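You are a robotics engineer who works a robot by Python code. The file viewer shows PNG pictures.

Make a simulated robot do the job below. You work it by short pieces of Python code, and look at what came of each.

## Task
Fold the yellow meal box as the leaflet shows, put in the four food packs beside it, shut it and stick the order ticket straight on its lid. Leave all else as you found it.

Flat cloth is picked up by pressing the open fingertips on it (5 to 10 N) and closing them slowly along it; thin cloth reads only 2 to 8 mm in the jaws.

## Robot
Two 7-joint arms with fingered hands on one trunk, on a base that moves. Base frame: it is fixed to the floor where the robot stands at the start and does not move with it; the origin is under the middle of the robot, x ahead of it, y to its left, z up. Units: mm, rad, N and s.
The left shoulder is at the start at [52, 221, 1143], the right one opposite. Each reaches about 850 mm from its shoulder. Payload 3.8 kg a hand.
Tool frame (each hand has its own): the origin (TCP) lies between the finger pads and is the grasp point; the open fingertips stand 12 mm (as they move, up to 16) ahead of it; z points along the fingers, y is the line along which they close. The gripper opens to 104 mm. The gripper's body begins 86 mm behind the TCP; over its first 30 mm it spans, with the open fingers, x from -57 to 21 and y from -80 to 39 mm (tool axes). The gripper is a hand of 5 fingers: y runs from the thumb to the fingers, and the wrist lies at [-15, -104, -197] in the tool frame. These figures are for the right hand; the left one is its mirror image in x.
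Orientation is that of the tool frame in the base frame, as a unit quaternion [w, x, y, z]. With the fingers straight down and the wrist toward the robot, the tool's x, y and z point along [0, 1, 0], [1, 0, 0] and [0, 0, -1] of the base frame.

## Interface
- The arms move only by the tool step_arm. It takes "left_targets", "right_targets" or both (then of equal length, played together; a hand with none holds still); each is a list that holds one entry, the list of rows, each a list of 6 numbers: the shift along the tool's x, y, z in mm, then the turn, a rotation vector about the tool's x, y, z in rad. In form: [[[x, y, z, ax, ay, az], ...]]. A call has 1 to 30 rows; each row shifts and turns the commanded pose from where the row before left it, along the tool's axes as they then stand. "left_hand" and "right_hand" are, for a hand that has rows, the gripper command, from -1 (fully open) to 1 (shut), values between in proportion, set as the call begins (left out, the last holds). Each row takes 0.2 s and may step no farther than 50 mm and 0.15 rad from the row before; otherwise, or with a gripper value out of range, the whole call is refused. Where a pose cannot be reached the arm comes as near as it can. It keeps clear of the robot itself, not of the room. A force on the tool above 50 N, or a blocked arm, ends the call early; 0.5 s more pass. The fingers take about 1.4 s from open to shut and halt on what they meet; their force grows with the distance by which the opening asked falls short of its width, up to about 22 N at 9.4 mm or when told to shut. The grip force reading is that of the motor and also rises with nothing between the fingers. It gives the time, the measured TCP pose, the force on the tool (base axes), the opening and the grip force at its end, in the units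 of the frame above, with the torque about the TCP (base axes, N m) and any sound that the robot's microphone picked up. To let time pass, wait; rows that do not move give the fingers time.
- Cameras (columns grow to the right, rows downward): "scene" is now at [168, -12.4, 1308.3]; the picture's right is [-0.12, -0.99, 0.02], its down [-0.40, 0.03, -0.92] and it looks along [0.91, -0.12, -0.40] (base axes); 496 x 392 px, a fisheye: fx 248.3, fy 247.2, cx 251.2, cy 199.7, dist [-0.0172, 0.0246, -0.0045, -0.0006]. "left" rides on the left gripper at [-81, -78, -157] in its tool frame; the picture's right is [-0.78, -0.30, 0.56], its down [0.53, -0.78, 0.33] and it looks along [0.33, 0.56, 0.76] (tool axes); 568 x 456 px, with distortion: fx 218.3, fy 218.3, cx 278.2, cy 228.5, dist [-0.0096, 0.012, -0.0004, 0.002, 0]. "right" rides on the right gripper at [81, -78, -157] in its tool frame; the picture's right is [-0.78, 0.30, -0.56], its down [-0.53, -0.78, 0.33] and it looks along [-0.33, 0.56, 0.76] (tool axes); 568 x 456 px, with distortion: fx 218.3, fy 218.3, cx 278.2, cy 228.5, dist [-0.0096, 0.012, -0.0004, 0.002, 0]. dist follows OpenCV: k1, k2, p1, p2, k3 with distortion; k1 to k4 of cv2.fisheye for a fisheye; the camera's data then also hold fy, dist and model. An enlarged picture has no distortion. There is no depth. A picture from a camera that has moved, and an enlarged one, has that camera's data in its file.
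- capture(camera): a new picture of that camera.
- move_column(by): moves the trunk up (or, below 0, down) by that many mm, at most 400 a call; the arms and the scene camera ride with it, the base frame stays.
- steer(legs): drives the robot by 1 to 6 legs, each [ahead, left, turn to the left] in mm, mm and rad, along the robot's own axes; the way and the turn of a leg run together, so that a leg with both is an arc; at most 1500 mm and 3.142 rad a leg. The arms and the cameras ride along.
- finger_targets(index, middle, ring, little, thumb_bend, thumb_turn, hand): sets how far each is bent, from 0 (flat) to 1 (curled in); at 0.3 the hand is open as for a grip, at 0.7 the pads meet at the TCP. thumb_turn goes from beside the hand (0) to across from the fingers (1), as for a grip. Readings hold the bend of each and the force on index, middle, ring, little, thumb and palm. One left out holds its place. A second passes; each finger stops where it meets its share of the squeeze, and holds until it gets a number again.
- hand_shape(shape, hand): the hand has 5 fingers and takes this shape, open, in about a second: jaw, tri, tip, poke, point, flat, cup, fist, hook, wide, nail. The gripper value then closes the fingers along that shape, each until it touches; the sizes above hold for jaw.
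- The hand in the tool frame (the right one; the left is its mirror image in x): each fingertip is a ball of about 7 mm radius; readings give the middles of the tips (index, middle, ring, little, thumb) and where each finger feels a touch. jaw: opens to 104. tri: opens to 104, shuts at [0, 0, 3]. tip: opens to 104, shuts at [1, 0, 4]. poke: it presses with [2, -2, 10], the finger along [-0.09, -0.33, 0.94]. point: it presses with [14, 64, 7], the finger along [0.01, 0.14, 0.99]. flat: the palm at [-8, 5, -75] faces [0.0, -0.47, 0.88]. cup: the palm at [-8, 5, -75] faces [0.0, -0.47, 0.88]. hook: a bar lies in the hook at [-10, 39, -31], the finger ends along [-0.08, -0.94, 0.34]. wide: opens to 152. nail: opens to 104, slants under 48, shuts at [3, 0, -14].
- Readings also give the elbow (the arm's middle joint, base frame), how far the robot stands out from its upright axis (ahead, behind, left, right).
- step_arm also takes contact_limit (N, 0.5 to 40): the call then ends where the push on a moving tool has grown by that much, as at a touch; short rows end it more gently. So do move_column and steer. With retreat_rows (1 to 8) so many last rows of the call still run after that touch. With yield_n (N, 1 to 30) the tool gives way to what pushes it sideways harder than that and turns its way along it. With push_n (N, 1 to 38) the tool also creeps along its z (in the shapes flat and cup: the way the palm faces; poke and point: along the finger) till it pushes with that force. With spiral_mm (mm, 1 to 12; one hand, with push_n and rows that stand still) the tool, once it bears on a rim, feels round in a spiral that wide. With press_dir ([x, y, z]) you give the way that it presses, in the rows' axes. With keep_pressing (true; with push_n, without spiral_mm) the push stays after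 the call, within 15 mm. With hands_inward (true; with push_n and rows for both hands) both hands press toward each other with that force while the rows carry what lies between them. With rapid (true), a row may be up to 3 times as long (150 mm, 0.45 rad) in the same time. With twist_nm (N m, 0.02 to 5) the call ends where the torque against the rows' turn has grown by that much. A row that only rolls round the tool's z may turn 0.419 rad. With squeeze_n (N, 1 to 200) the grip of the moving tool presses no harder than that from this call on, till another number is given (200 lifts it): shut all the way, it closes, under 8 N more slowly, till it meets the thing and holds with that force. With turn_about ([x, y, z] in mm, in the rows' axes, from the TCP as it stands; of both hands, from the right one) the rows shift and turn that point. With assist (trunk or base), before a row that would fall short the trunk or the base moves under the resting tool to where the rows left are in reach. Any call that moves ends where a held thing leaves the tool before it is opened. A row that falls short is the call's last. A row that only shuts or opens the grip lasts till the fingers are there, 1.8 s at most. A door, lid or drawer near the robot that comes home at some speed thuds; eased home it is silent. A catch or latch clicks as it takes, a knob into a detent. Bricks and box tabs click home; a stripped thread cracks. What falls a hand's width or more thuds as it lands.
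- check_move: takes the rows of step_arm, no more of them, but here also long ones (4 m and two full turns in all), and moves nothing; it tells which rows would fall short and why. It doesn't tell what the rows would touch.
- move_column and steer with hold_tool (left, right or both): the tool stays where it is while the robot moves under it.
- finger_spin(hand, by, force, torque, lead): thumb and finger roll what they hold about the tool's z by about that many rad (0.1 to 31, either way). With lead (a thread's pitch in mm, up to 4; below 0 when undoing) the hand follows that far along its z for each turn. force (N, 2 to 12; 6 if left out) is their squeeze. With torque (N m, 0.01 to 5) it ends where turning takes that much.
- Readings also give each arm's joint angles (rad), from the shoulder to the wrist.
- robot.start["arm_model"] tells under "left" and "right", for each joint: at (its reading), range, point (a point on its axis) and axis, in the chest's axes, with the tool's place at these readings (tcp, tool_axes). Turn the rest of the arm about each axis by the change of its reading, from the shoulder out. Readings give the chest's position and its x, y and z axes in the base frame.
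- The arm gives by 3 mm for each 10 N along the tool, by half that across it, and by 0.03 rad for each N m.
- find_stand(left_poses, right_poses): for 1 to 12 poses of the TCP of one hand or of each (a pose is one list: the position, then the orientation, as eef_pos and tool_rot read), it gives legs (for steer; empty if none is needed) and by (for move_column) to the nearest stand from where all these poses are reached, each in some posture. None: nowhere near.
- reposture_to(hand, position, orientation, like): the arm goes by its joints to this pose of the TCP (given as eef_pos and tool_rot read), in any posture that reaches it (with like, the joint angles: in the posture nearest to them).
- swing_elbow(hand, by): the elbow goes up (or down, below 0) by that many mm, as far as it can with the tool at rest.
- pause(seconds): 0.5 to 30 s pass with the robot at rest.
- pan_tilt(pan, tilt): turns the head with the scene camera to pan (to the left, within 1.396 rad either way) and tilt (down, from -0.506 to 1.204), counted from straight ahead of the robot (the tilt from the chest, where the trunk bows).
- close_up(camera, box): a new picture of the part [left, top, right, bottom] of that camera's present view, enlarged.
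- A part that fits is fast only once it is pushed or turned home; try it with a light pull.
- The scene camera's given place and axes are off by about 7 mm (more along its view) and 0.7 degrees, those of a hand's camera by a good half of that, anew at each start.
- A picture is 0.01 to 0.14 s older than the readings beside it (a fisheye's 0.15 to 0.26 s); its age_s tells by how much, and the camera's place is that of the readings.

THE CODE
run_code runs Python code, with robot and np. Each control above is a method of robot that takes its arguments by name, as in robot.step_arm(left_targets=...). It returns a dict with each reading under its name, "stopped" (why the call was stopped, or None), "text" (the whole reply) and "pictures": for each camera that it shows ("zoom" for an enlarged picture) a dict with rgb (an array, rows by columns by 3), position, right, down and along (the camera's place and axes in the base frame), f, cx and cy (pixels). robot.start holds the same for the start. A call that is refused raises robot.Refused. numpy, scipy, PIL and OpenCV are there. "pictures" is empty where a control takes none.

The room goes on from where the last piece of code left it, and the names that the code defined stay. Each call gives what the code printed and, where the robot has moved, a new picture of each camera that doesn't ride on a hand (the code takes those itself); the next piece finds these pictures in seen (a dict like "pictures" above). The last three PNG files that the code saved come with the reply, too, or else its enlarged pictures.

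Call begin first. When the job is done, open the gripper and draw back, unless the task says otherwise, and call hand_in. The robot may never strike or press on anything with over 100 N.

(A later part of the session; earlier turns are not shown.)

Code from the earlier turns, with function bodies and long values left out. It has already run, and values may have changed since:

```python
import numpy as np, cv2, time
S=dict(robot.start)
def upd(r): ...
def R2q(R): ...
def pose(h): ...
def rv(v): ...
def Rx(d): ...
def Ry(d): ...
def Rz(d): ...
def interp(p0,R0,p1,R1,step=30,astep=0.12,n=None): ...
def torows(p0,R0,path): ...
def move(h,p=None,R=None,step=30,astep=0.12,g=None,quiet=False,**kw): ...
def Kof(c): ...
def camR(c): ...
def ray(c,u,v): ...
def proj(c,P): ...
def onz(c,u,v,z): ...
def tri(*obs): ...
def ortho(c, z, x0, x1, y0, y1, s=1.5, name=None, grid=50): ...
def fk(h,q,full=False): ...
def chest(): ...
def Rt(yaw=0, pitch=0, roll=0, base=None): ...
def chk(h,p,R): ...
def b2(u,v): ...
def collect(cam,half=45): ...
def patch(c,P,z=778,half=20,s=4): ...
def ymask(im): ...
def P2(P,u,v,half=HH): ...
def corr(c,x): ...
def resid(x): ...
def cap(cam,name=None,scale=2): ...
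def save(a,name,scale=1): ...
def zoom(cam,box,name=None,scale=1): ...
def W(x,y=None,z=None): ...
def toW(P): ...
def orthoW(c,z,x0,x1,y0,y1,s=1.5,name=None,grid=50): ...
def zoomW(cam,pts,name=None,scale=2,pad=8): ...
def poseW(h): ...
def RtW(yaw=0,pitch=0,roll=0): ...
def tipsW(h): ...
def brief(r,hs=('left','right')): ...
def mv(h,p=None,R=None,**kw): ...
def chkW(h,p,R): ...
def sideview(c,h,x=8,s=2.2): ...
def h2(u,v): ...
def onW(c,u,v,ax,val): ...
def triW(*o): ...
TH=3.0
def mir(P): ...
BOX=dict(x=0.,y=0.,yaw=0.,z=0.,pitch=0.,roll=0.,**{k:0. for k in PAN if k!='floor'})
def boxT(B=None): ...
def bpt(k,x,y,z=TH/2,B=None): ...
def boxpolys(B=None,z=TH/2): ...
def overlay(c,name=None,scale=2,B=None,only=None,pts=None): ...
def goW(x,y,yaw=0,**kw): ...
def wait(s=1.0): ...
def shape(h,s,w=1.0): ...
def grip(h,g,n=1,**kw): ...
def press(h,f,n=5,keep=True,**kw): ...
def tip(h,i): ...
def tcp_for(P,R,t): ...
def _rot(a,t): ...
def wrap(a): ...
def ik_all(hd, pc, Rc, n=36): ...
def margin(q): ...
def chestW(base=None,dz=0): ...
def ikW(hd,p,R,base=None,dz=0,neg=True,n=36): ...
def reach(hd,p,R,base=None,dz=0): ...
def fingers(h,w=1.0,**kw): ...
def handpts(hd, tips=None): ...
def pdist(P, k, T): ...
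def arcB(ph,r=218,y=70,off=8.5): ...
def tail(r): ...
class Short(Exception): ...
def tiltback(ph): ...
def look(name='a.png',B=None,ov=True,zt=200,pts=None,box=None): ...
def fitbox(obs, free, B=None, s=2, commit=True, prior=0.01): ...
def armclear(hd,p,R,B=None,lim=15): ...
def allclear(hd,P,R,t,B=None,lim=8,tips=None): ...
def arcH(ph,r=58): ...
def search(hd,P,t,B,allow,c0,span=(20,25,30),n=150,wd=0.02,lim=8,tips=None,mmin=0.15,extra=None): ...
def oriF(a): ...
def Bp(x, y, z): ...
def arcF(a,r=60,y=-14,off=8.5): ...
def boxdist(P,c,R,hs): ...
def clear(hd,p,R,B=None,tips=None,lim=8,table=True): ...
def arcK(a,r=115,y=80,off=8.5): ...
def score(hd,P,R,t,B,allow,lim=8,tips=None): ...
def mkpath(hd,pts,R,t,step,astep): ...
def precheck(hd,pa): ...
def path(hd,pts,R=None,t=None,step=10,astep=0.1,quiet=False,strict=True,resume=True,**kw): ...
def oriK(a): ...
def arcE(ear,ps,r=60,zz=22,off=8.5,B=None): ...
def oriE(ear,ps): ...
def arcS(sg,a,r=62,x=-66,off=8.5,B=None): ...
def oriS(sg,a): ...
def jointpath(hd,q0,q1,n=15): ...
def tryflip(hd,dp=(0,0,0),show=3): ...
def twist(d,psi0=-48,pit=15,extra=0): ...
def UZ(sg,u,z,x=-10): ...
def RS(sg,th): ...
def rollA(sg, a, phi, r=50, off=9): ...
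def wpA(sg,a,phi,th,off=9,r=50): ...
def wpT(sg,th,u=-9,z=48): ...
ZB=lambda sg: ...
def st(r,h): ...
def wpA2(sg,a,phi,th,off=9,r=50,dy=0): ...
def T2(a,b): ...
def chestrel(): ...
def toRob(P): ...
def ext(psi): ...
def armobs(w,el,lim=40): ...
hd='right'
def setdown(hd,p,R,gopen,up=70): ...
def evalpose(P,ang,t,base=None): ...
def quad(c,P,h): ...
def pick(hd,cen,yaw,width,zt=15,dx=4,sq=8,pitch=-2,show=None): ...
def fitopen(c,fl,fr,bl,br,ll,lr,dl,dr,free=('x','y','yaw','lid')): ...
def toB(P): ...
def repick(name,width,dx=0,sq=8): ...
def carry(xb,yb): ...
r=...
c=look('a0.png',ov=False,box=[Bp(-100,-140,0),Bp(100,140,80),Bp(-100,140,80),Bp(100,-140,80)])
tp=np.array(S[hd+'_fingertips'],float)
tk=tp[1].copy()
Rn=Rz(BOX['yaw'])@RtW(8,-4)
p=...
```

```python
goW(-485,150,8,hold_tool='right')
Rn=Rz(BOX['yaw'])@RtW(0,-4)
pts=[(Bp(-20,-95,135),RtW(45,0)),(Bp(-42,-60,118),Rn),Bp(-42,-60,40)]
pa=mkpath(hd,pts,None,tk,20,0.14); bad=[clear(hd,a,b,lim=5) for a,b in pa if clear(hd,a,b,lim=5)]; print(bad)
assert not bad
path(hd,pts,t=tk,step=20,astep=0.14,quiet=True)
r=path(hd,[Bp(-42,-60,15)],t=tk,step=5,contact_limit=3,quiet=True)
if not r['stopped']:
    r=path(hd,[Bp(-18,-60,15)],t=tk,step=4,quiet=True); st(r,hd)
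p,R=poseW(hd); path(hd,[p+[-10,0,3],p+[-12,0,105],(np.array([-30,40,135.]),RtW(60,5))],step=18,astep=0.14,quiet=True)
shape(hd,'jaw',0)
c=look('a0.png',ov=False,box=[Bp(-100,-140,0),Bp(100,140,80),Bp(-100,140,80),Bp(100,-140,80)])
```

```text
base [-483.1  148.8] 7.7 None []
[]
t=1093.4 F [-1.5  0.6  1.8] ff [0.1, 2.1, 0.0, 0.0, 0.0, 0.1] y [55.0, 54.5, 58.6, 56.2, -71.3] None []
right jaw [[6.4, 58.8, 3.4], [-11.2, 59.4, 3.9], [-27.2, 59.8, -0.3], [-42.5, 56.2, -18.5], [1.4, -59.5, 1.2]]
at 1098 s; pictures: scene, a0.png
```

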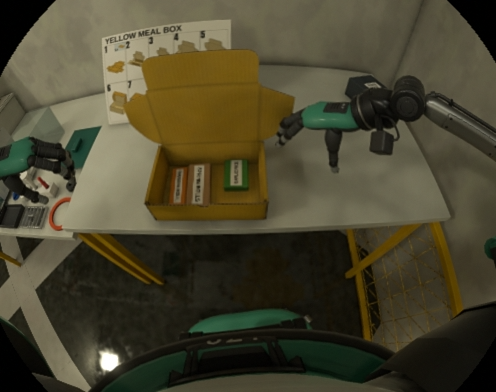

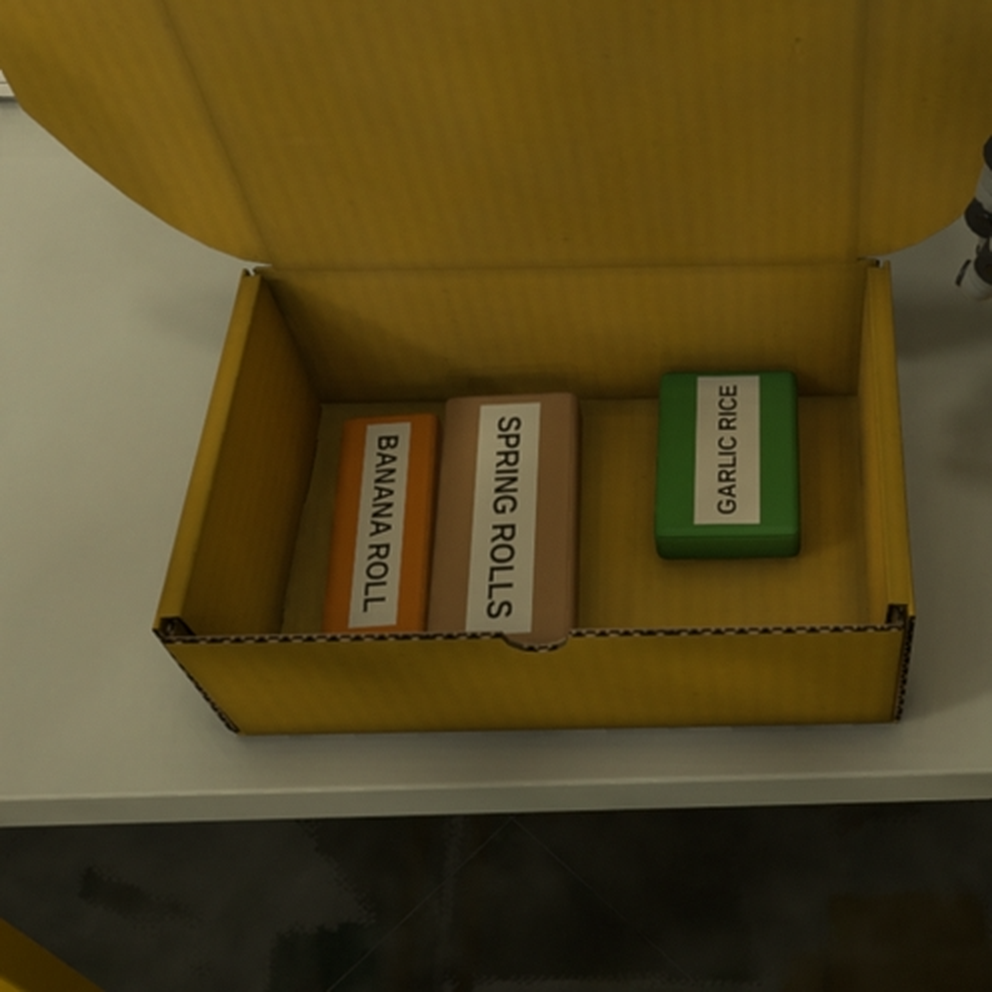

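```python
obs=[(c,'front',-156,120,163,638),(c,'front',-156,-120,903,626),(c,'floor',-78.5,123.5,235,735,0),(c,'floor',-78.5,-123.5,901,721,0),(c,'back',157,120,255,268),(c,'back',157,-120,880,261)]
fitbox(obs,['x','y','yaw'])
print('rice',[toB(onW(c,*h2(u,v),2,24)).round() for u,v in ((661,373),(797,371),(799,535),(656,538))])
path(hd,[(np.array([20,-40,140.]),RtW(60,5)),(np.array([150,-100,120.]),RtW(50,5))],step=25,astep=0.14,quiet=True)
goW(-390,115,10,hold_tool='right')
repick('vin',35,sq=6)
Rp=carry(-39,-56)
print(clear(hd,Bp(-39,-56,17),Rp,lim=8))
c=look('a0.png',box=[Bp(-100,-140,0),Bp(100,140,80),Bp(-100,140,80),Bp(100,-140,140)])
```

```text
{'x': -22.3, 'y': 241.7, 'yaw': 0.6} res [1.5 0.8 1.8 1.2 1.6 1.5]
rice [array([ 74., -31.,  24.]), array([ 74., -88.,  24.]), array([ -9., -87.,  24.]), array([ -9., -32.,  24.])]
base [-387.4  116.4] 10.1 None []
t=1110.3 F [-1.2  0.2  0.4] ff [3.1, 1.3, 1.0, 0.1, 5.6, 0.0] y [23.1, 22.4, 20.2, 19.1, -26.3] None []
w 33.9 F [0.17, 0.11, 0.19]
[]
{'floor/f0d': 2, 'floor/f1d': 3, 'floor/f2d': 7, 'floor/thd': 4, 'feR/thp': 8, 'inR/thp': 5, 'inR/thd': 6, 'table/f0d': 5, 'table/f1d': 6, 'table/thd': 7}
at 1118 s; pictures: scene, a0.png
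```

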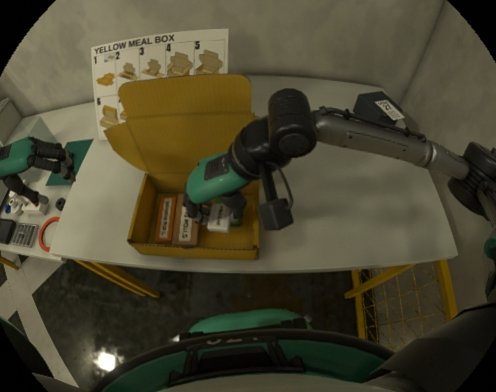

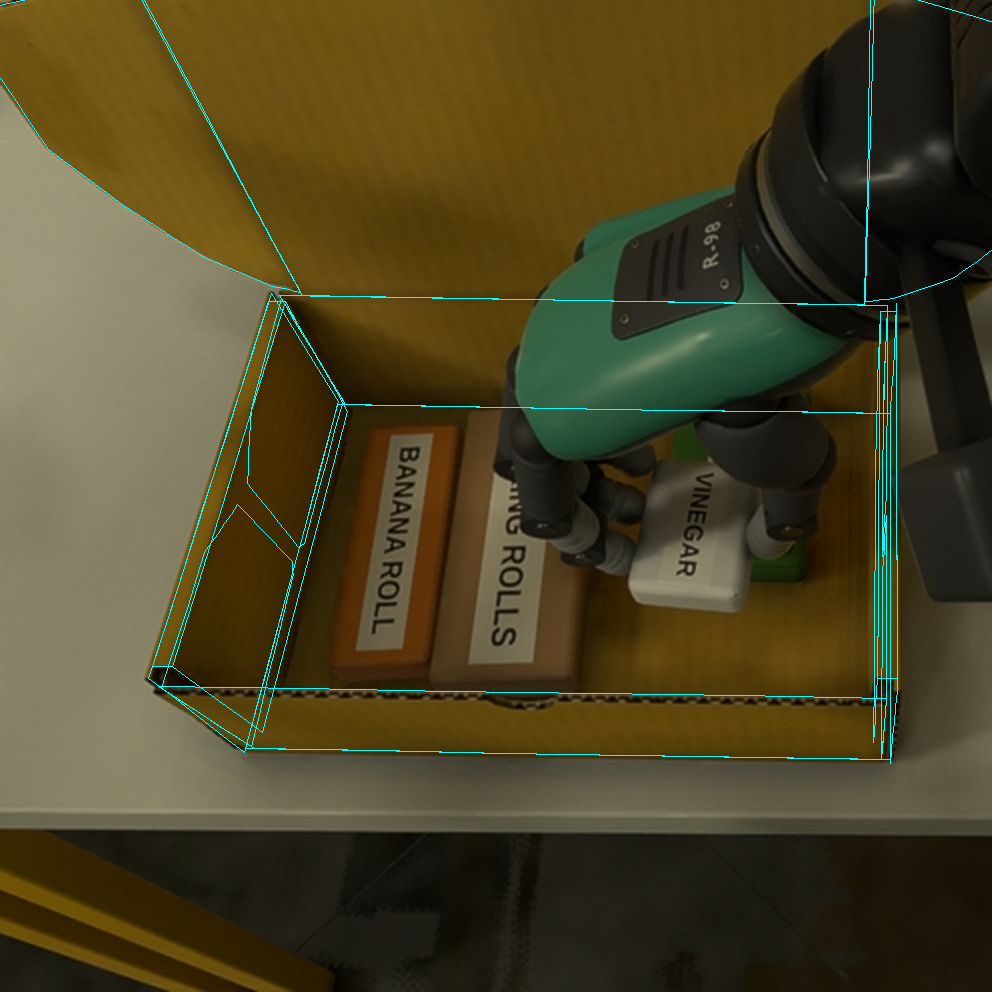

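```python
r=path(hd,[Bp(-42,-54,40)],step=10,quiet=True); st(r,hd)
r=path(hd,[Bp(-42,-54,13)],step=2.5,contact_limit=3,quiet=True)
p,R=poseW(hd); print(toB(p).round(1))
if p[2]<22:
    r=grip(hd,1-2*(34+10)/104,4); st(r,hd)
    path(hd,[p+[0,1,22],p+[3,3,105],p+[5,-140,120]],step=15,quiet=True)
c=look('a0.png',ov=False,box=[Bp(-100,-140,0),Bp(100,140,80),Bp(-100,140,80),Bp(100,-140,80)])
```

```text
t=1120.3 F [ 0.3 -0.2 -0.6] ff [3.0, 1.0, 1.2, 0.0, 5.0, 0.0] y [23.1, 23.5, 21.9, 19.1, -25.5] None []
t=1122.9 stopped=stopped in row 11 (right hand): the force on the tool changed by as much as was asked; the commanded pose now lies on the row's line, as far along as the tool got ['right_touch: [[5.7, 18.7, 3.8], [-11.1, 15.9, 3.6], [-29.0, 16.5, -0.6], -, [-1.0, -20.3, 2.5]]', "stopped in row 11 (right hand): the force on the tool changed by as much as was asked; the commanded pose now lies on the row's line, as far along as the tool got"]
 right pW=[-63.  188.1  19.8] z=[ 0.   -0.03 -1.  ] y=[-0.    1.   -0.03] F=[-0.3 -1.1  0.3] w=31.1 ff=[3.3, 0.9, 1.6, 0.0, 5.3, 0.1]
  pt [-63.  188.1  19.8] q [1.047, 0.763, -1.417, 2.159, 1.035, -0.956, -0.051]
[-41.3 -53.2  19.8]
t=1124.7 F [0.8 0.3 0. ] ff [0.0, 0.0, 0.0, 0.0, 0.1, 0.0] y [28.4, 28.8, 29.6, 32.5, -31.1] None []
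at 1129 s; pictures: scene, a0.png
```

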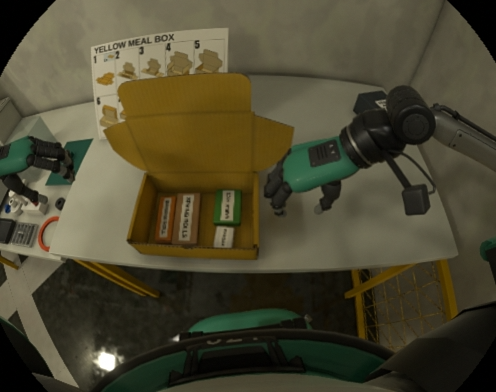

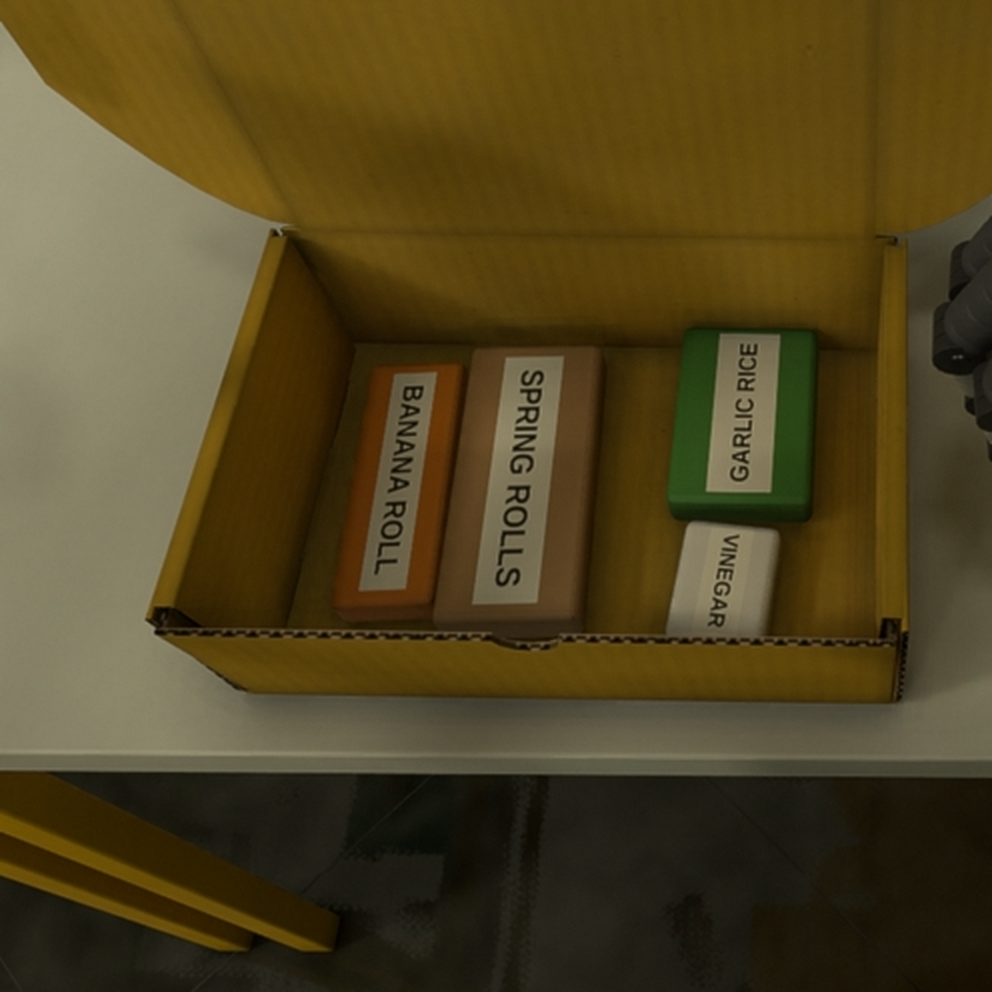

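```python
obs=[(c,'front',-156,120,156,631),(c,'front',-156,-120,900,643),(c,'floor',-78.5,123.5,243,692,0),(c,'floor',-78.5,-123.5,902,702,0),(c,'back',157,120,283,231),(c,'back',157,-120,898,240)]
fitbox(obs,['x','y','yaw'])
print('vin',[toB(onW(c,*h2(u,v),2,18.5)).round() for u,v in ((689,521),(780,527))])
path('right',[(np.array([-40,-10,150.]),RtW(75,15))],step=25,astep=0.14,quiet=True)
goW(-470,242,0,hold_tool='both')
upd(robot.pan_tilt(pan=0,tilt=0.8))
shape('left','poke',1.5); print(S['left_bend']); shape('right','point',1.5); print(S['right_bend'])
c=look('a0.png')
```

```text
{'x': -22.6, 'y': 241.3, 'yaw': 0.6} res [1.8 1.6 2.5 0.9 0.9 1.3]
vin [array([-13., -40.,  19.]), array([-15., -76.,  18.])]
base [-456.2  247.8] -0.0 None []
left poke [[-2.3, 0.7, 3.6], [8.7, -3.8, -47.4], [25.9, -7.3, -54.5], [37.1, -7.8, -60.3], [-6.4, -2.8, -40.6]]
[0.71, 0.93, 0.95, 0.96, 1.0, 1.0]
right point [[12.6, 58.9, 2.4], [-9.8, -7.9, -57.1], [-25.3, -9.8, -61.9], [-36.9, -9.7, -66.4], [17.2, 31.2, -27.5]]
[0.28, 1.0, 1.0, 1.0, 0.98, 0.88]
at 1141 s; pictures: scene, a0.png
```

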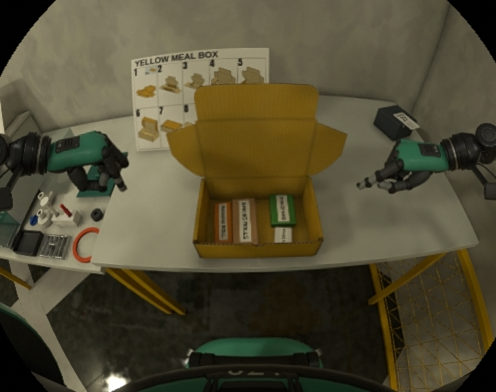

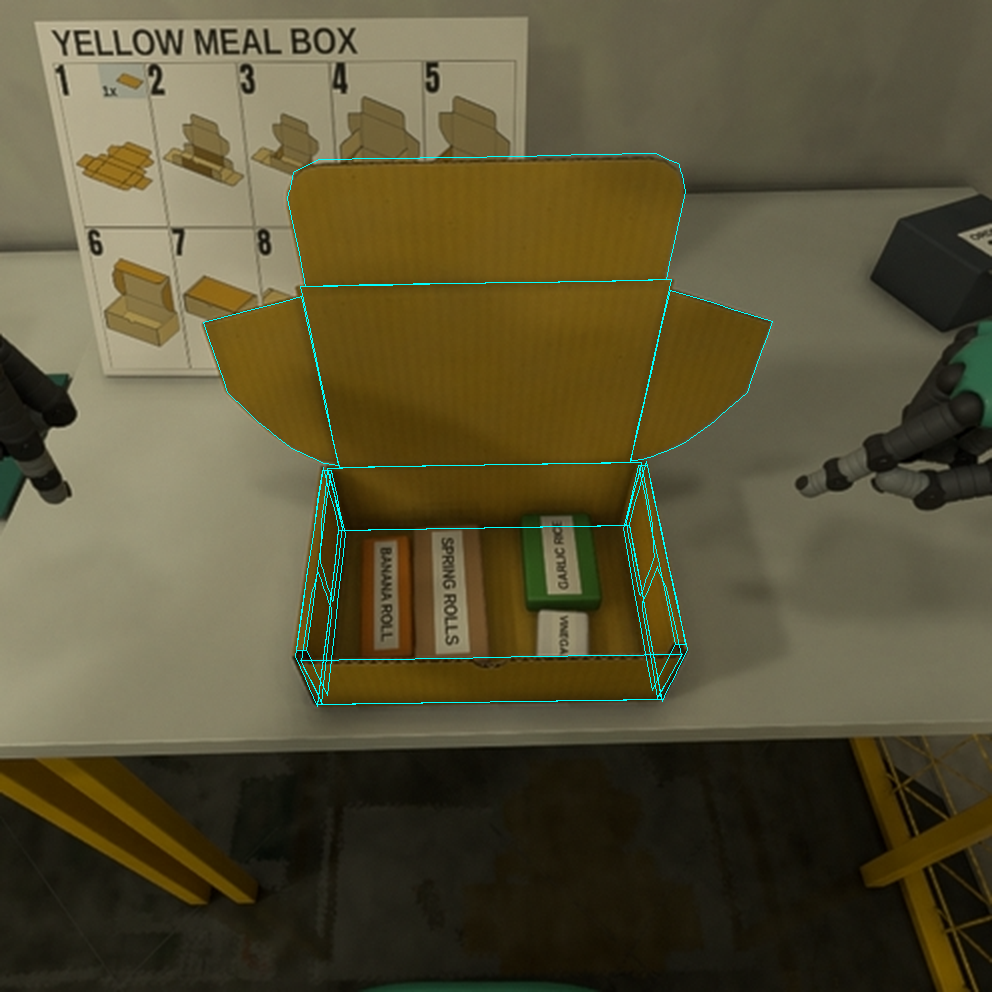

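```python
tR=tip('right',0); tLp=tip('left',0)
def arcD(sg,al,s=62,d=55,off=9,lid=None):
    B=dict(BOX); k='dustL' if sg>0 else 'dustR'; B[k]=al
    if lid is not None: B['lid']=lid
    return bpt(k,157+s,sg*(111+d),TH/2-off,B),B
def oriD(sg,al):
    return Rz(BOX['yaw'])@RtW(sg*np.interp(al,[-10,0,45,90,130],[-14,-12,0,15,35]),0,-sg*np.interp(al,[0,60,130],[65,58,48]))
for al,lid in ((0,-2),(30,8),(60,8),(90,0),(110,-4),(128,-8)):
    P,B=arcD(-1,al,lid=lid); R=oriD(-1,al); p=tcp_for(P,R,tR); print(al,toB(P).round(),reach('right',p,R),clear('right',p,R,B,lim=12))
RhL=Rz(BOX['yaw'])@RtW(-55,0); Ph=Bp(-15,-17,10.5); p=tcp_for(Ph,RhL,tLp)
print(reach('left',p,RhL),clear('left',p,RhL,dict(BOX,dustR=128),lim=20))
```

```text
0 [  90. -166.  142.] D=437 wrist=[ -48. -147.  201.] m=0.74 q=[ 0.19  0.99 -0.18  1.78  2.08 -0.89  0.05] el=[-371. -211.  210.] {'dustR/f0d': 0, 'dustR/thd': 11}
30 [  51. -163.  139.] D=367 wrist=[-117. -122.  210.] m=0.44 q=[ 0.03  0.19  0.38  2.08  1.3  -1.45  0.26] el=[-411.  -37.   87.] {'dustR/f0d': 0, 'dustR/thd': 10}
60 [  28. -146.  136.] D=303 wrist=[-170.  -75.  218.] m=0.19 q=[-0.15  0.08  0.34  2.32  1.08 -1.33  0.36] el=[-463.   -4.   86.] {'dustR/f0d': 0}
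90 [  24. -120.  142.] D=252 wrist=[-199.   -9.  238.] m=0.01 q=[-0.25  0.01  0.15  2.51  0.7  -1.22  0.56] el=[-492.   23.   92.] {'dustR/f0d': 0}
110 [  29. -101.  146.] D=232 wrist=[-212.   52.  251.] m=-0.06 q=[-0.29  0.   -0.1   2.57  0.25 -1.15  0.83] el=[-502.   32.   94.] {'dustR/f0d': 1}
128 [ 39. -84. 148.] D=241 wrist=[-211.  108.  261.] m=-0.03 q=[-0.22 -0.01 -0.33  2.55 -0.17 -1.19  1.09] el=[-485.   44.   90.] {'dustR/f0d': 1}
D=392 wrist=[-85. 320. 211.] m=0.54 q=[ 0.34  0.19 -0.59  1.97  0.45 -1.39 -0.23] el=[-326.  511.   94.] {'floor/f0d': 0, 'table/f0d': 3}
at 1141 s; pictures: none, as the robot has not moved
```

```python
goW(-510,245,0,hold_tool='both')
def oriD(sg,al):
    return Rz(BOX['yaw'])@RtW(sg*np.interp(al,[-10,0,45,90,130],[-16,-14,-8,-3,3]),0,-sg*np.interp(al,[0,60,130],[65,58,50]))
for al,lid in ((0,-2),(30,8),(60,8),(90,0),(110,-4),(128,-8)):
    P,B=arcD(-1,al,lid=lid); R=oriD(-1,al); p=tcp_for(P,R,tR); print(al,toB(P).round(),reach('right',p,R),clear('right',p,R,B,lim=12))
def holder(h,t,yaw,x=-15,y=-17,f=16):
    R=Rz(BOX['yaw'])@RtW(yaw,0); s=1 if h=='left' else -1
    pts=[(Bp(-45,s*90,135),R),Bp(x,y,110),Bp(x,y,30)]
    pa=mkpath(h,pts,None,t,20,0.14); bad=[clear(h,a,b,lim=5) for a,b in pa if clear(h,a,b,lim=5)]
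    if bad: raise Short(str(bad))
    path(h,pts,t=t,step=22,astep=0.14,quiet=True)
    path(h,[Bp(x,y,5)],t=t,step=4,contact_limit=4,quiet=True)
    press(h,f,4); print(toB(tipsW(h)[0]).round(1))
holder('left',tLp,-55)
c=look('a0.png')
```

```text
base [-512.8  249. ] -0.1 None []
0 [  90. -166.  142.] D=490 wrist=[ -40. -151.  201.] m=0.89 q=[ 0.48  0.82 -0.29  1.52  1.97 -1.05  0.05] el=[-368. -181.  189.] {'dustR/f0d': 0, 'dustR/thd': 11}
30 [  51. -163.  139.] D=434 wrist=[ -96. -137.  210.] m=0.72 q=[ 0.33  1.11 -0.39  1.79  2.13 -0.74  0.06] el=[-410. -230.  241.] {'dustR/f0d': 0, 'dustR/thd': 12}
60 [  28. -146.  136.] D=388 wrist=[-133. -107.  218.] m=0.53 q=[ 0.16  0.19  0.29  1.99  1.2  -1.46  0.25] el=[-428.  -38.   89.] {'dustR/f0d': 0}
90 [  24. -120.  142.] D=356 wrist=[-149.  -67.  236.] m=0.39 q=[ 0.13  0.12  0.23  2.12  1.03 -1.44  0.34] el=[-437.  -17.   84.] {'dustR/f0d': 0}
110 [  29. -101.  146.] D=340 wrist=[-154.  -35.  246.] m=0.33 q=[ 0.13  0.08  0.16  2.18  0.88 -1.42  0.41] el=[-437.   -2.   82.] {'dustR/f0d': 1}
128 [ 39. -84. 148.] D=335 wrist=[-152.   -7.  255.] m=0.31 q=[ 0.15  0.04  0.09  2.2   0.74 -1.41  0.47] el=[-431.   11.   82.] {'dustR/f0d': 1}
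t=1149.7 stopped=stopped in row 6 (left hand): the force on the tool changed by as much as was asked; the commanded pose now lies on the row's line, as far along as the tool got ['left_touch: [[-4.8, 4.4, 10.3], -, -, -, -]', "stopped in row 6 (left hand): the force on the tool changed by as much as was asked; the commanded pose now lies on the row's line, as far along as the tool got"]
 left pW=[-35.8 224.6  14.4] z=[-0. -0. -1.] y=[ 0.58 -0.82  0.  ] F=[ 0.  -0.7  0.6] w=0.1 ff=[1.0, 0.0, 0.0, 0.0, 0.0, 0.0]
  pt [-37.2 222.7  10.8] q [0.766, 0.45, -0.941, 1.778, 0.77, -1.136, 0.012]
t=1150.7 stopped=None ['left_mean force: [0.7, -2.02, 10.07]', 'left_still pressing with: 16', 'left_touch: [[-4.8, 3.8, 11.2], -, -, -, -]', 'right_mean force: [0.16, -0.24, 0.15]']
 left pW=[-35.9 224.7  13.9] z=[ 0.01 -0.01 -1.  ] y=[ 0.58 -0.82  0.02] F=[ 0.9 -3.7 15.6] w=0.1 ff=[15.3, 0.0, 0.0, 0.1, 0.1, 0.1]
[-14.8 -17.5  11. ]
at 1151 s; pictures: scene, a0.png
```

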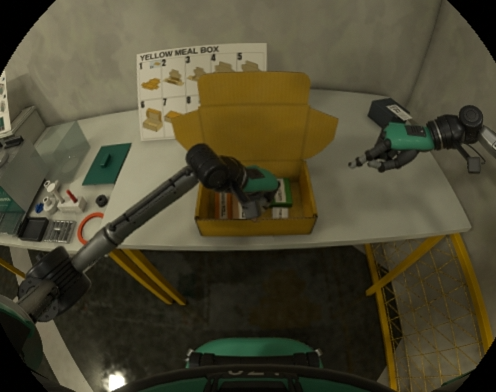

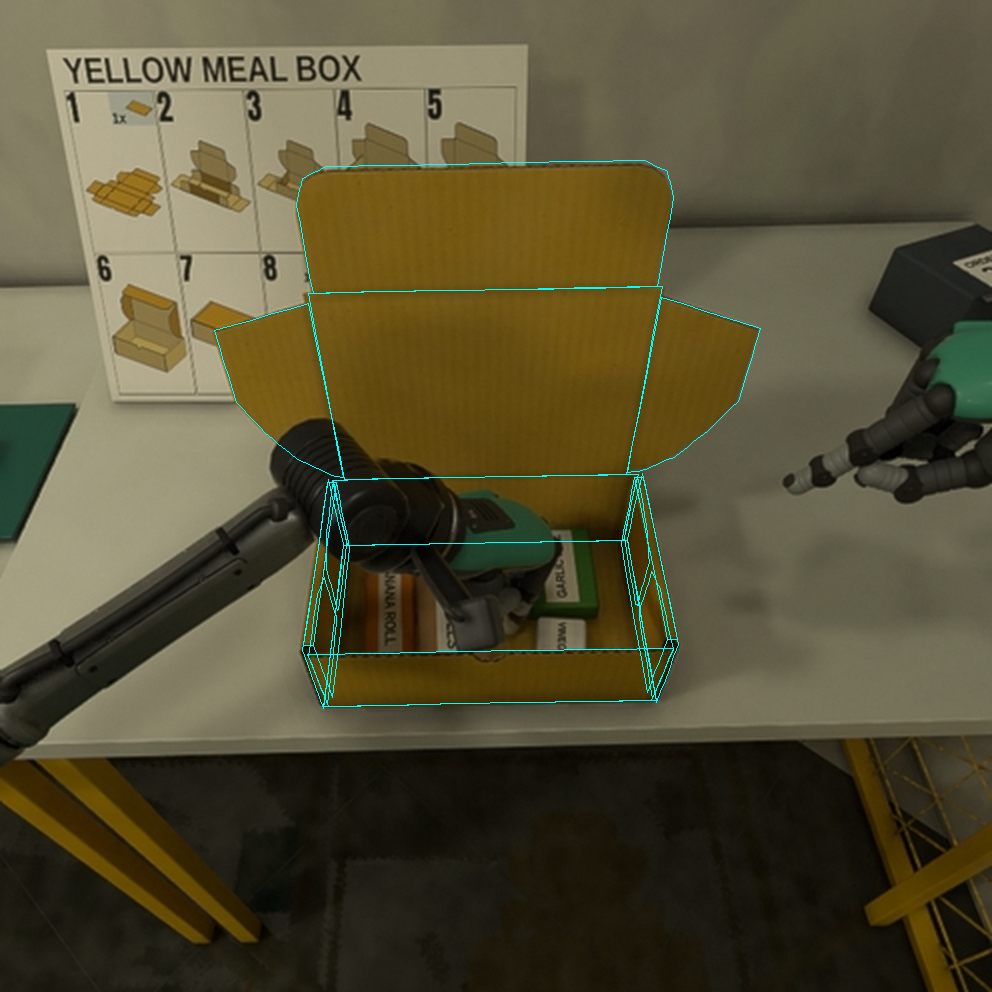

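```python
tR=tip('right',0)
def wD(sg,al,lid,off=9,d=55): return (arcD(sg,al,lid=lid,off=off,d=d)[0],oriD(sg,al))
P,R=wD(-1,0,-2,off=18)
pts=[(P+[-10,-90,10],R),(P+[0,-45,0],R),(P,R)]
pa=mkpath('right',pts,None,tR,20,0.14); bad=[clear('right',a,b,lim=4) for a,b in pa if clear('right',a,b,lim=4)]; print(bad); assert not bad
path('right',pts,t=tR,step=22,astep=0.14,quiet=True)
r=path('right',[wD(-1,*w) for w in ((0,-2),(15,4),(30,7),(45,7),(60,6),(78,3))],t=tR,step=8,quiet=True); st(r,'right')
c=look('a0.png',B=dict(BOX,dustR=75,lid=3))
```

```text
[]
t=1158.7 F [ 0.  -2.8  1.3] ff [2.3, 0.0, 0.0, 0.1, 0.0, 0.0] y [61.7, -7.9, -9.8, -9.7, 31.2] None []
at 1159 s; pictures: scene, a0.png
```

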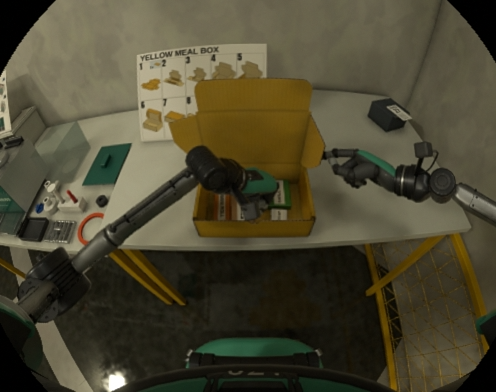

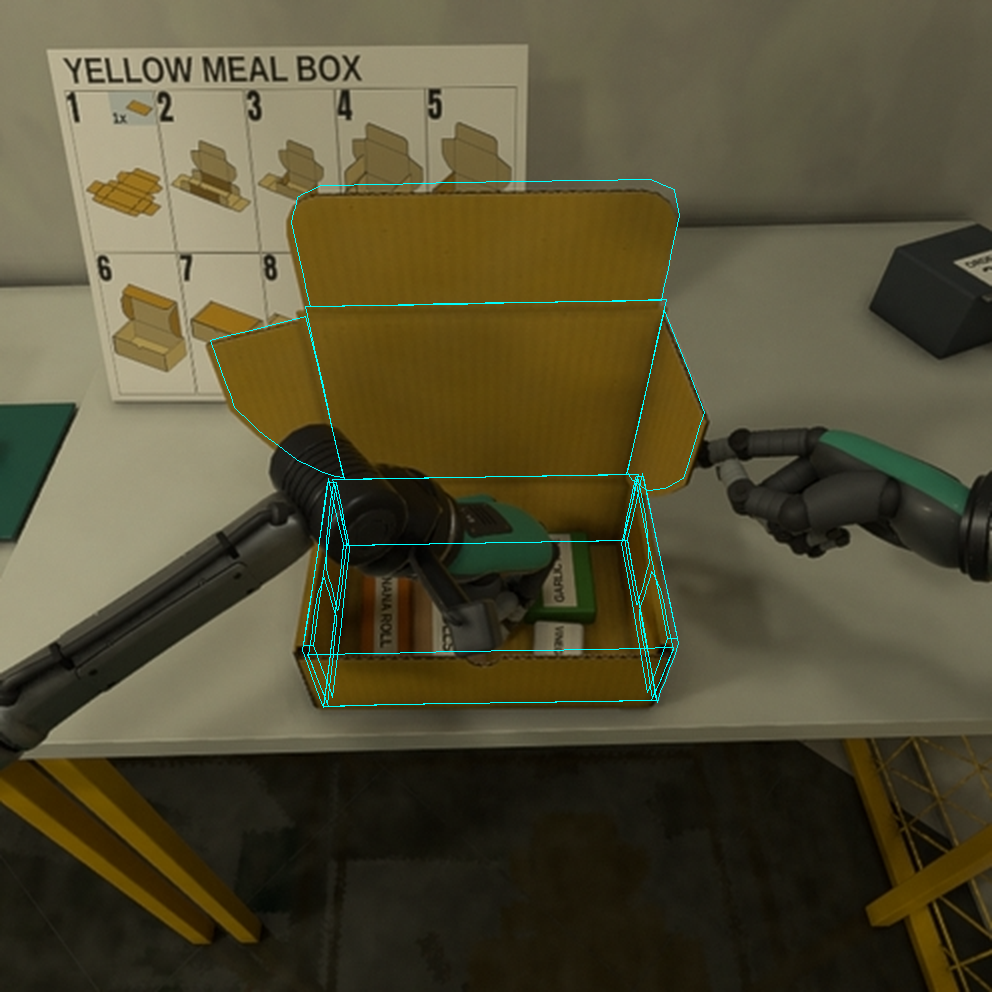

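```python
BOX['y']+=3; BOX['x']-=2
r=path('right',[wD(-1,*w) for w in ((92,1),(108,-2),(123,-5))],t=tR,step=8,quiet=True); st(r,'right')
c1=look('a1.png',B=dict(BOX,dustR=120,lid=-5))
P,R=wD(-1,70,0)
r=path('right',[wD(-1,100,-2),(P,R),P+[-10,-45,0]],t=tR,step=12,quiet=True)
c=look('a0.png',B=dict(BOX,dustR=84))
```

```text
t=1160.9 F [-0.9 -2.1 -1. ] ff [2.2, 0.0, 0.0, 0.1, 0.1, 0.1] y [59.5, -7.9, -9.8, -9.7, 31.2] None []
at 1164 s; pictures: scene, a1.png, a0.png
```

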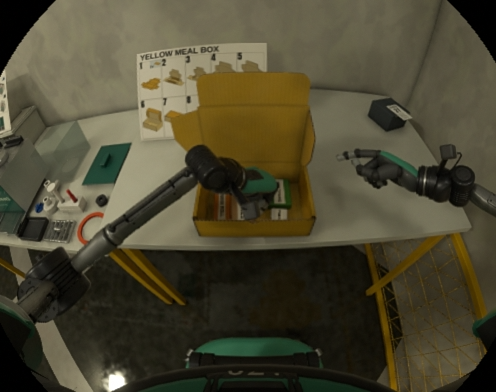

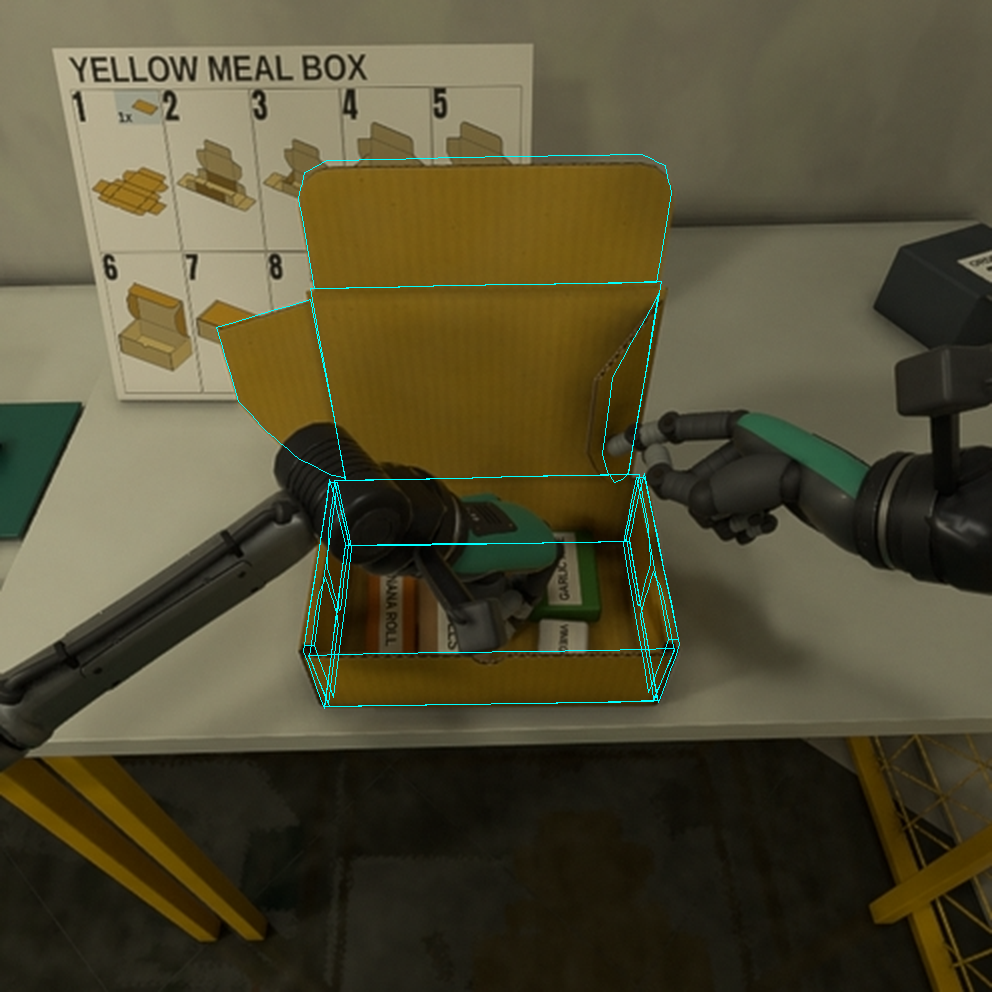

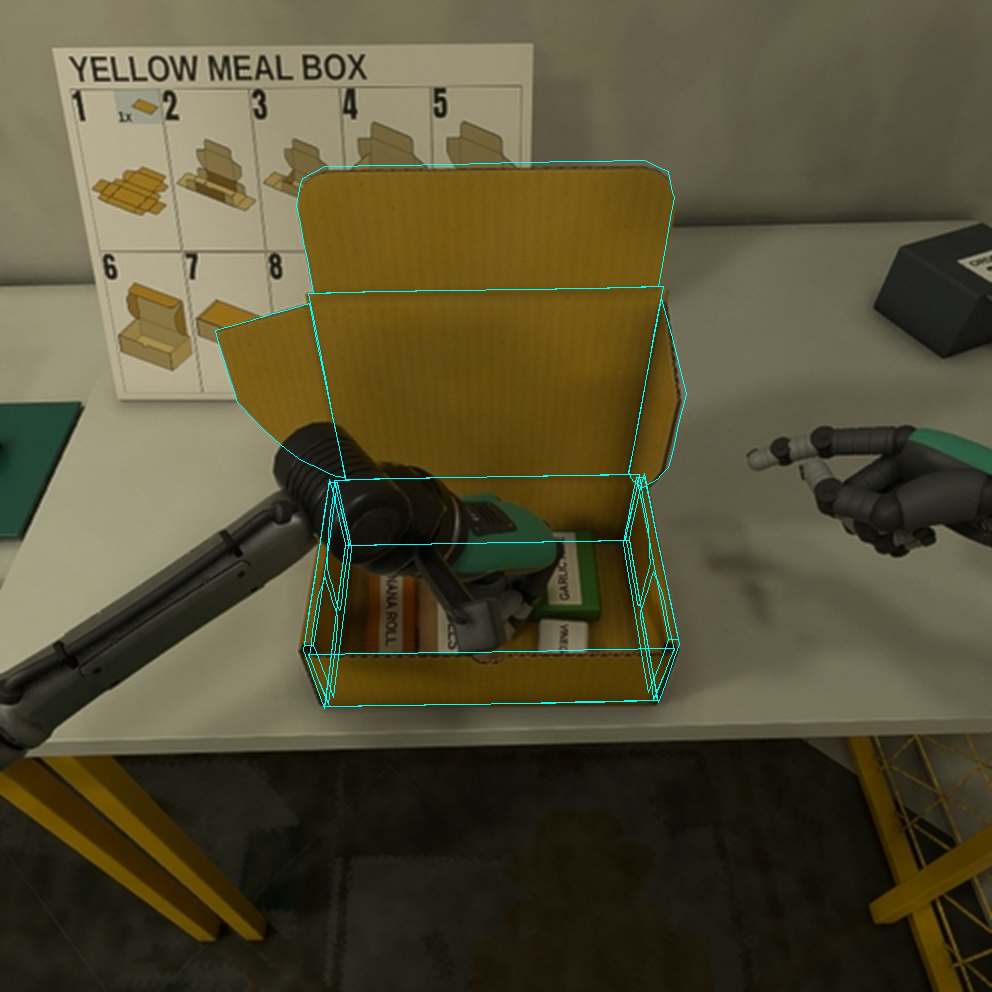

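```python
fitbox([(c,'front',-156,120,305,657),(c,'front',-156,-120,674,652),(c,'floor',-78.5,123.5,323,707,0),(c,'floor',-78.5,-123.5,658,702,0),(c,'lid',311,111,307,294),(c,'lid',311,-111,663,288),(c,'dustL',281,181,215,331),(c,'dustR',281,-181,682,395)],['x','y','yaw','lid','dustR','dustL'])
p,R=poseW('left'); path('left',[p+[0,0,30],p+[-10,10,115],(np.array([-70,500,150.]),RtW(-30,0,-35))],step=22,astep=0.14,quiet=True)
shape('left','point',0); shape('right','poke',1.5); tRp=tip('right',0); tL=tip('left',0)
path('right',[(np.array([-70,70,150.]),RtW(50,5))],t=tRp,step=22,astep=0.14,quiet=True)
holder('right',tRp,55)
tL=tip('left',0); print(tL)
for al,lid in ((-8,-2),(30,8),(60,8),(90,0),(118,-5)):
    P,B=arcD(1,al,lid=lid); R=oriD(1,al); p=tcp_for(P,R,tL); print(al,toB(P).round(),reach('left',p,R),clear('left',p,R,B,lim=12))
c=look('a0.png')
```

```text
{'x': -25.7, 'y': 245.1, 'yaw': 0.4, 'lid': -2.6, 'dustR': 85.7, 'dustL': -8.5} res [1.3 1.  1.1 1.7 0.4 0.3 0.3 0.1]
left point [[-13.8, 64.1, -1.5], [9.6, -8.1, -51.4], [24.7, -8.7, -59.0], [38.7, -10.9, -61.0], [-18.6, 33.0, -27.9]]
right poke [[1.5, 0.9, 2.7], [-8.4, -4.2, -46.8], [-24.7, -7.1, -55.1], [-38.2, -8.5, -61.9], [5.7, -2.7, -40.3]]
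t=1180.5 stopped=stopped in row 7 (right hand): the force on the tool changed by as much as was asked; the commanded pose now lies on the row's line, as far along as the tool got ['right_touch: [[5.1, 4.5, 11.3], -, -, -, -]', "stopped in row 7 (right hand): the force on the tool changed by as much as was asked; the commanded pose now lies on the row's line, as far along as the tool got"]
 right pW=[-40.8 227.5  14.9] z=[-0. -0. -1.] y=[ 0.56  0.83 -0.  ] F=[ 0.6 -0.2  3. ] w=0.1 ff=[2.3, 0.1, 0.0, 0.1, 0.1, 0.0]
  pt [-41.5 229.1  12.2] q [1.016, 0.696, -1.236, 1.841, 0.979, -0.934, 0.103]
t=1181.6 stopped=None ['left_mean force: [0.1, -0.03, 0.02]', 'right_mean force: [2.92, 2.9, 9.79]', 'right_still pressing with: 16', 'right_touch: [[5.2, 3.4, 10.1], -, -, -, -]']
 right pW=[-38.9 226.4  14.7] z=[ 0.    0.01 -1.  ] y=[0.56 0.83 0.01] F=[ 4.1  5.8 12.6] w=0.1 ff=[12.9, 0.1, 0.0, 0.1, 0.0, 0.0]
[-15.1 -18.1  11.9]
[-14.   63.6   0.2]
-8 [ 98. 164. 141.] D=485 wrist=[-41. 639. 199.] m=0.91 q=[ 0.46  0.81 -0.29  1.54  1.96 -1.05  0.06] el=[-368.  675.  185.] {'dustL/f0d': 1}
30 [ 51. 163. 139.] D=417 wrist=[-110.  621.  208.] m=0.64 q=[ 0.18  0.38  0.21  1.87  1.41 -1.34  0.24] el=[-421.  584.  105.] {'dustL/f0d': 0}
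60 [ 28. 146. 136.] D=372 wrist=[-147.  591.  216.] m=0.46 q=[ 0.1   0.16  0.29  2.06  1.17 -1.44  0.27] el=[-442.  526.   85.] {'dustL/f0d': 0}
90 [ 24. 120. 142.] D=340 wrist=[-162.  550.  233.] m=0.33 q=[ 0.07  0.1   0.22  2.18  0.99 -1.42  0.36] el=[-451.  505.   82.] {'dustL/f0d': 0}
118 [ 32.  93. 147.] D=322 wrist=[-167.  506.  247.] m=0.26 q=[ 0.08  0.04  0.11  2.25  0.78 -1.39  0.46] el=[-450.  485.   80.] {'dustL/f0d': 0}
at 1182 s; pictures: scene, a0.png
```

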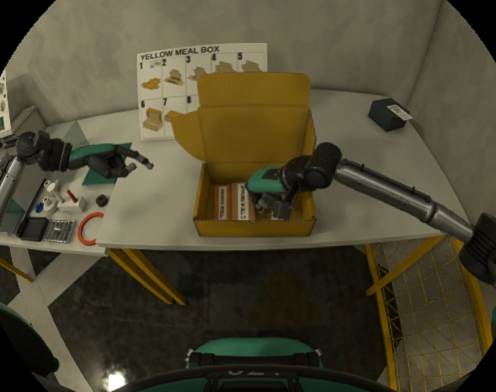

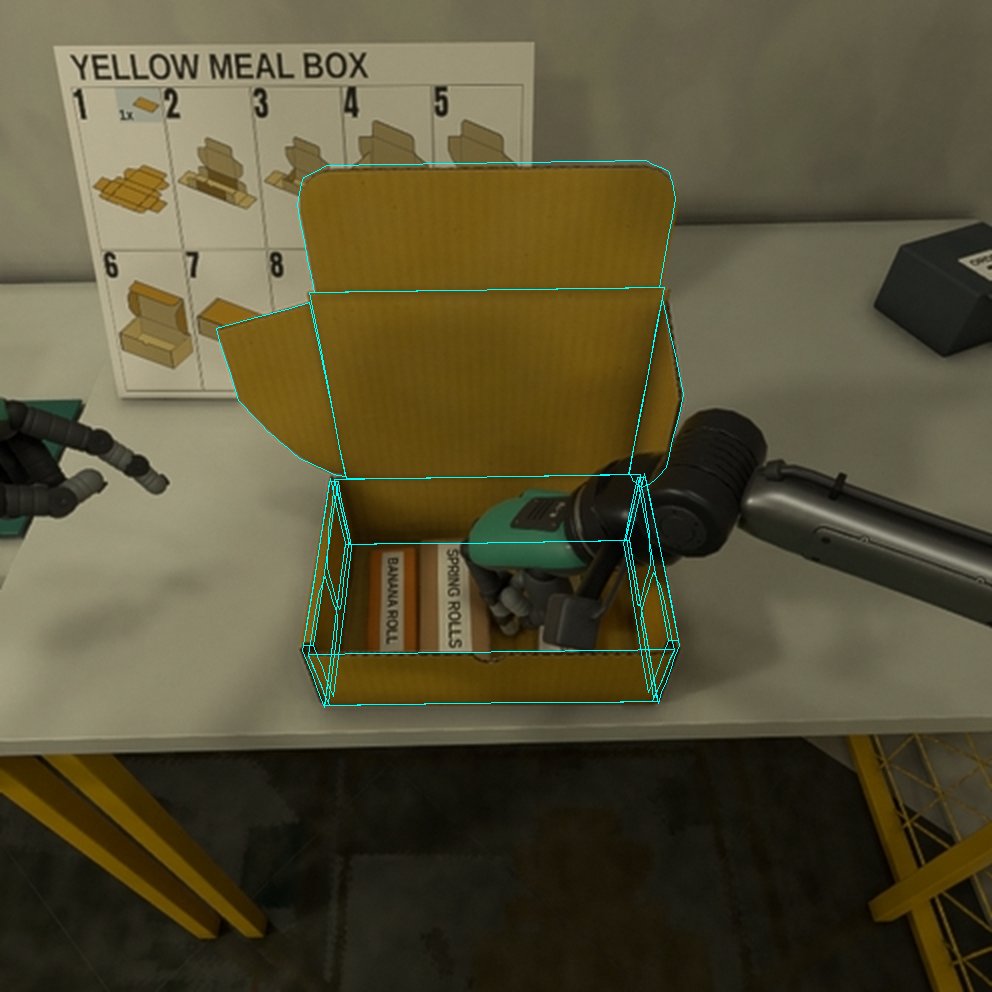

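```python
P,R=wD(1,-8,-2,off=18)
pts=[(P+[-20,90,10],R),(P+[0,45,0],R),(P,R)]
pa=mkpath('left',pts,None,tL,20,0.14); bad=[clear('left',a,b,lim=4) for a,b in pa if clear('left',a,b,lim=4)]; print(bad); assert not bad
path('left',pts,t=tL,step=22,astep=0.14,quiet=True)
r=path('left',[wD(1,*w) for w in ((-8,-2),(10,3),(30,7),(45,7),(60,6),(78,3))],t=tL,step=8,quiet=True); st(r,'left')
c1=look('a1.png',B=dict(BOX,dustL=75,lid=3))
```

```text
[]
t=1188.4 F [0.8 1.  0.4] ff [2.1, 0.0, 0.1, 0.0, 0.0, 0.0] y [60.0, -6.6, -9.1, -9.8, 30.6] None []
at 1188 s; pictures: scene, a1.png
```

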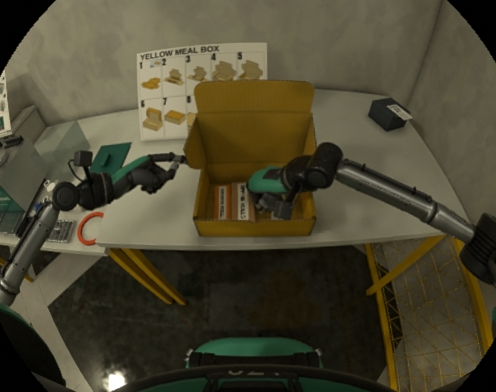

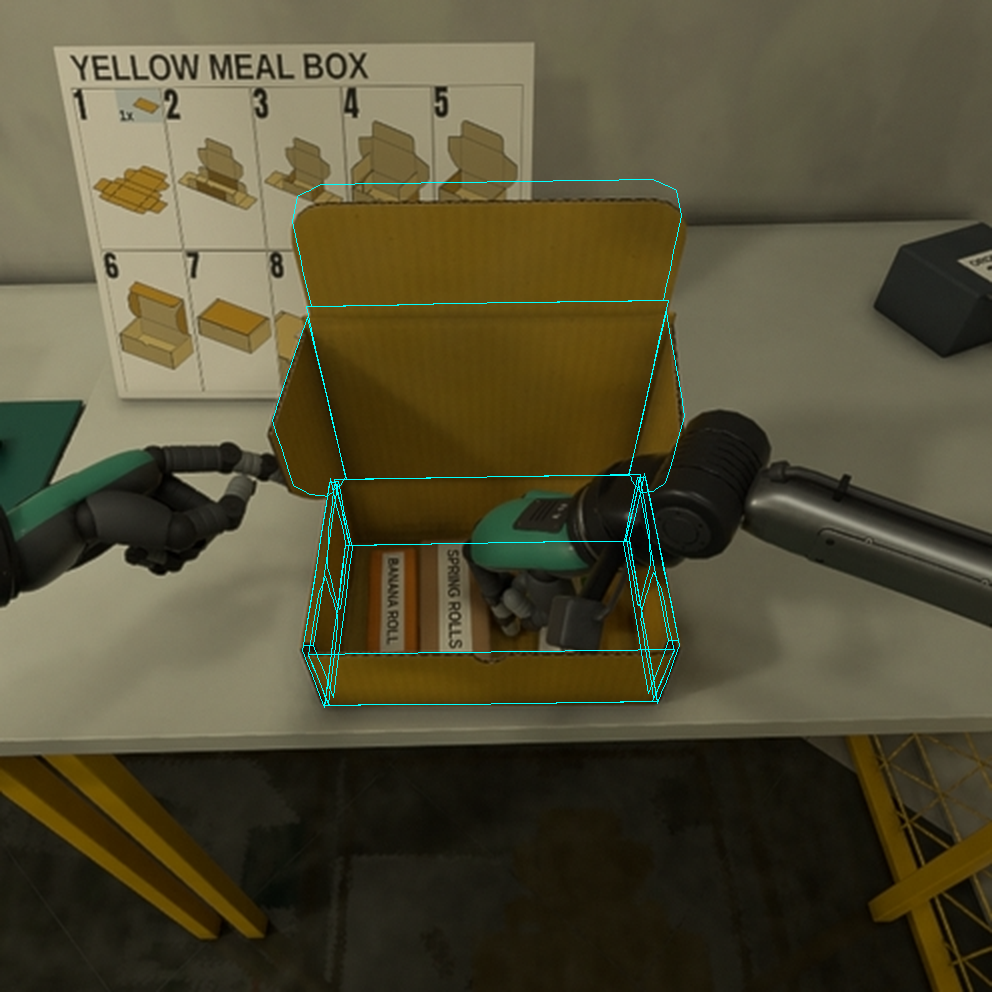

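```python
r=path('left',[wD(1,*w) for w in ((92,1),(106,-2),(119,-4))],t=tL,step=8,quiet=True); st(r,'left')
P,R=wD(1,68,0)
r=path('left',[wD(1,100,-2),(P,R),P+[-10,45,0]],t=tL,step=12,quiet=True)
c=look('a0.png',ov=False)
```

```text
t=1190.1 F [-0.3  1.   0.2] ff [1.8, 0.1, 0.0, 0.1, 0.0, 0.0] y [62.2, -6.6, -9.1, -9.8, 30.6] None []
at 1192 s; pictures: scene, a0.png
```

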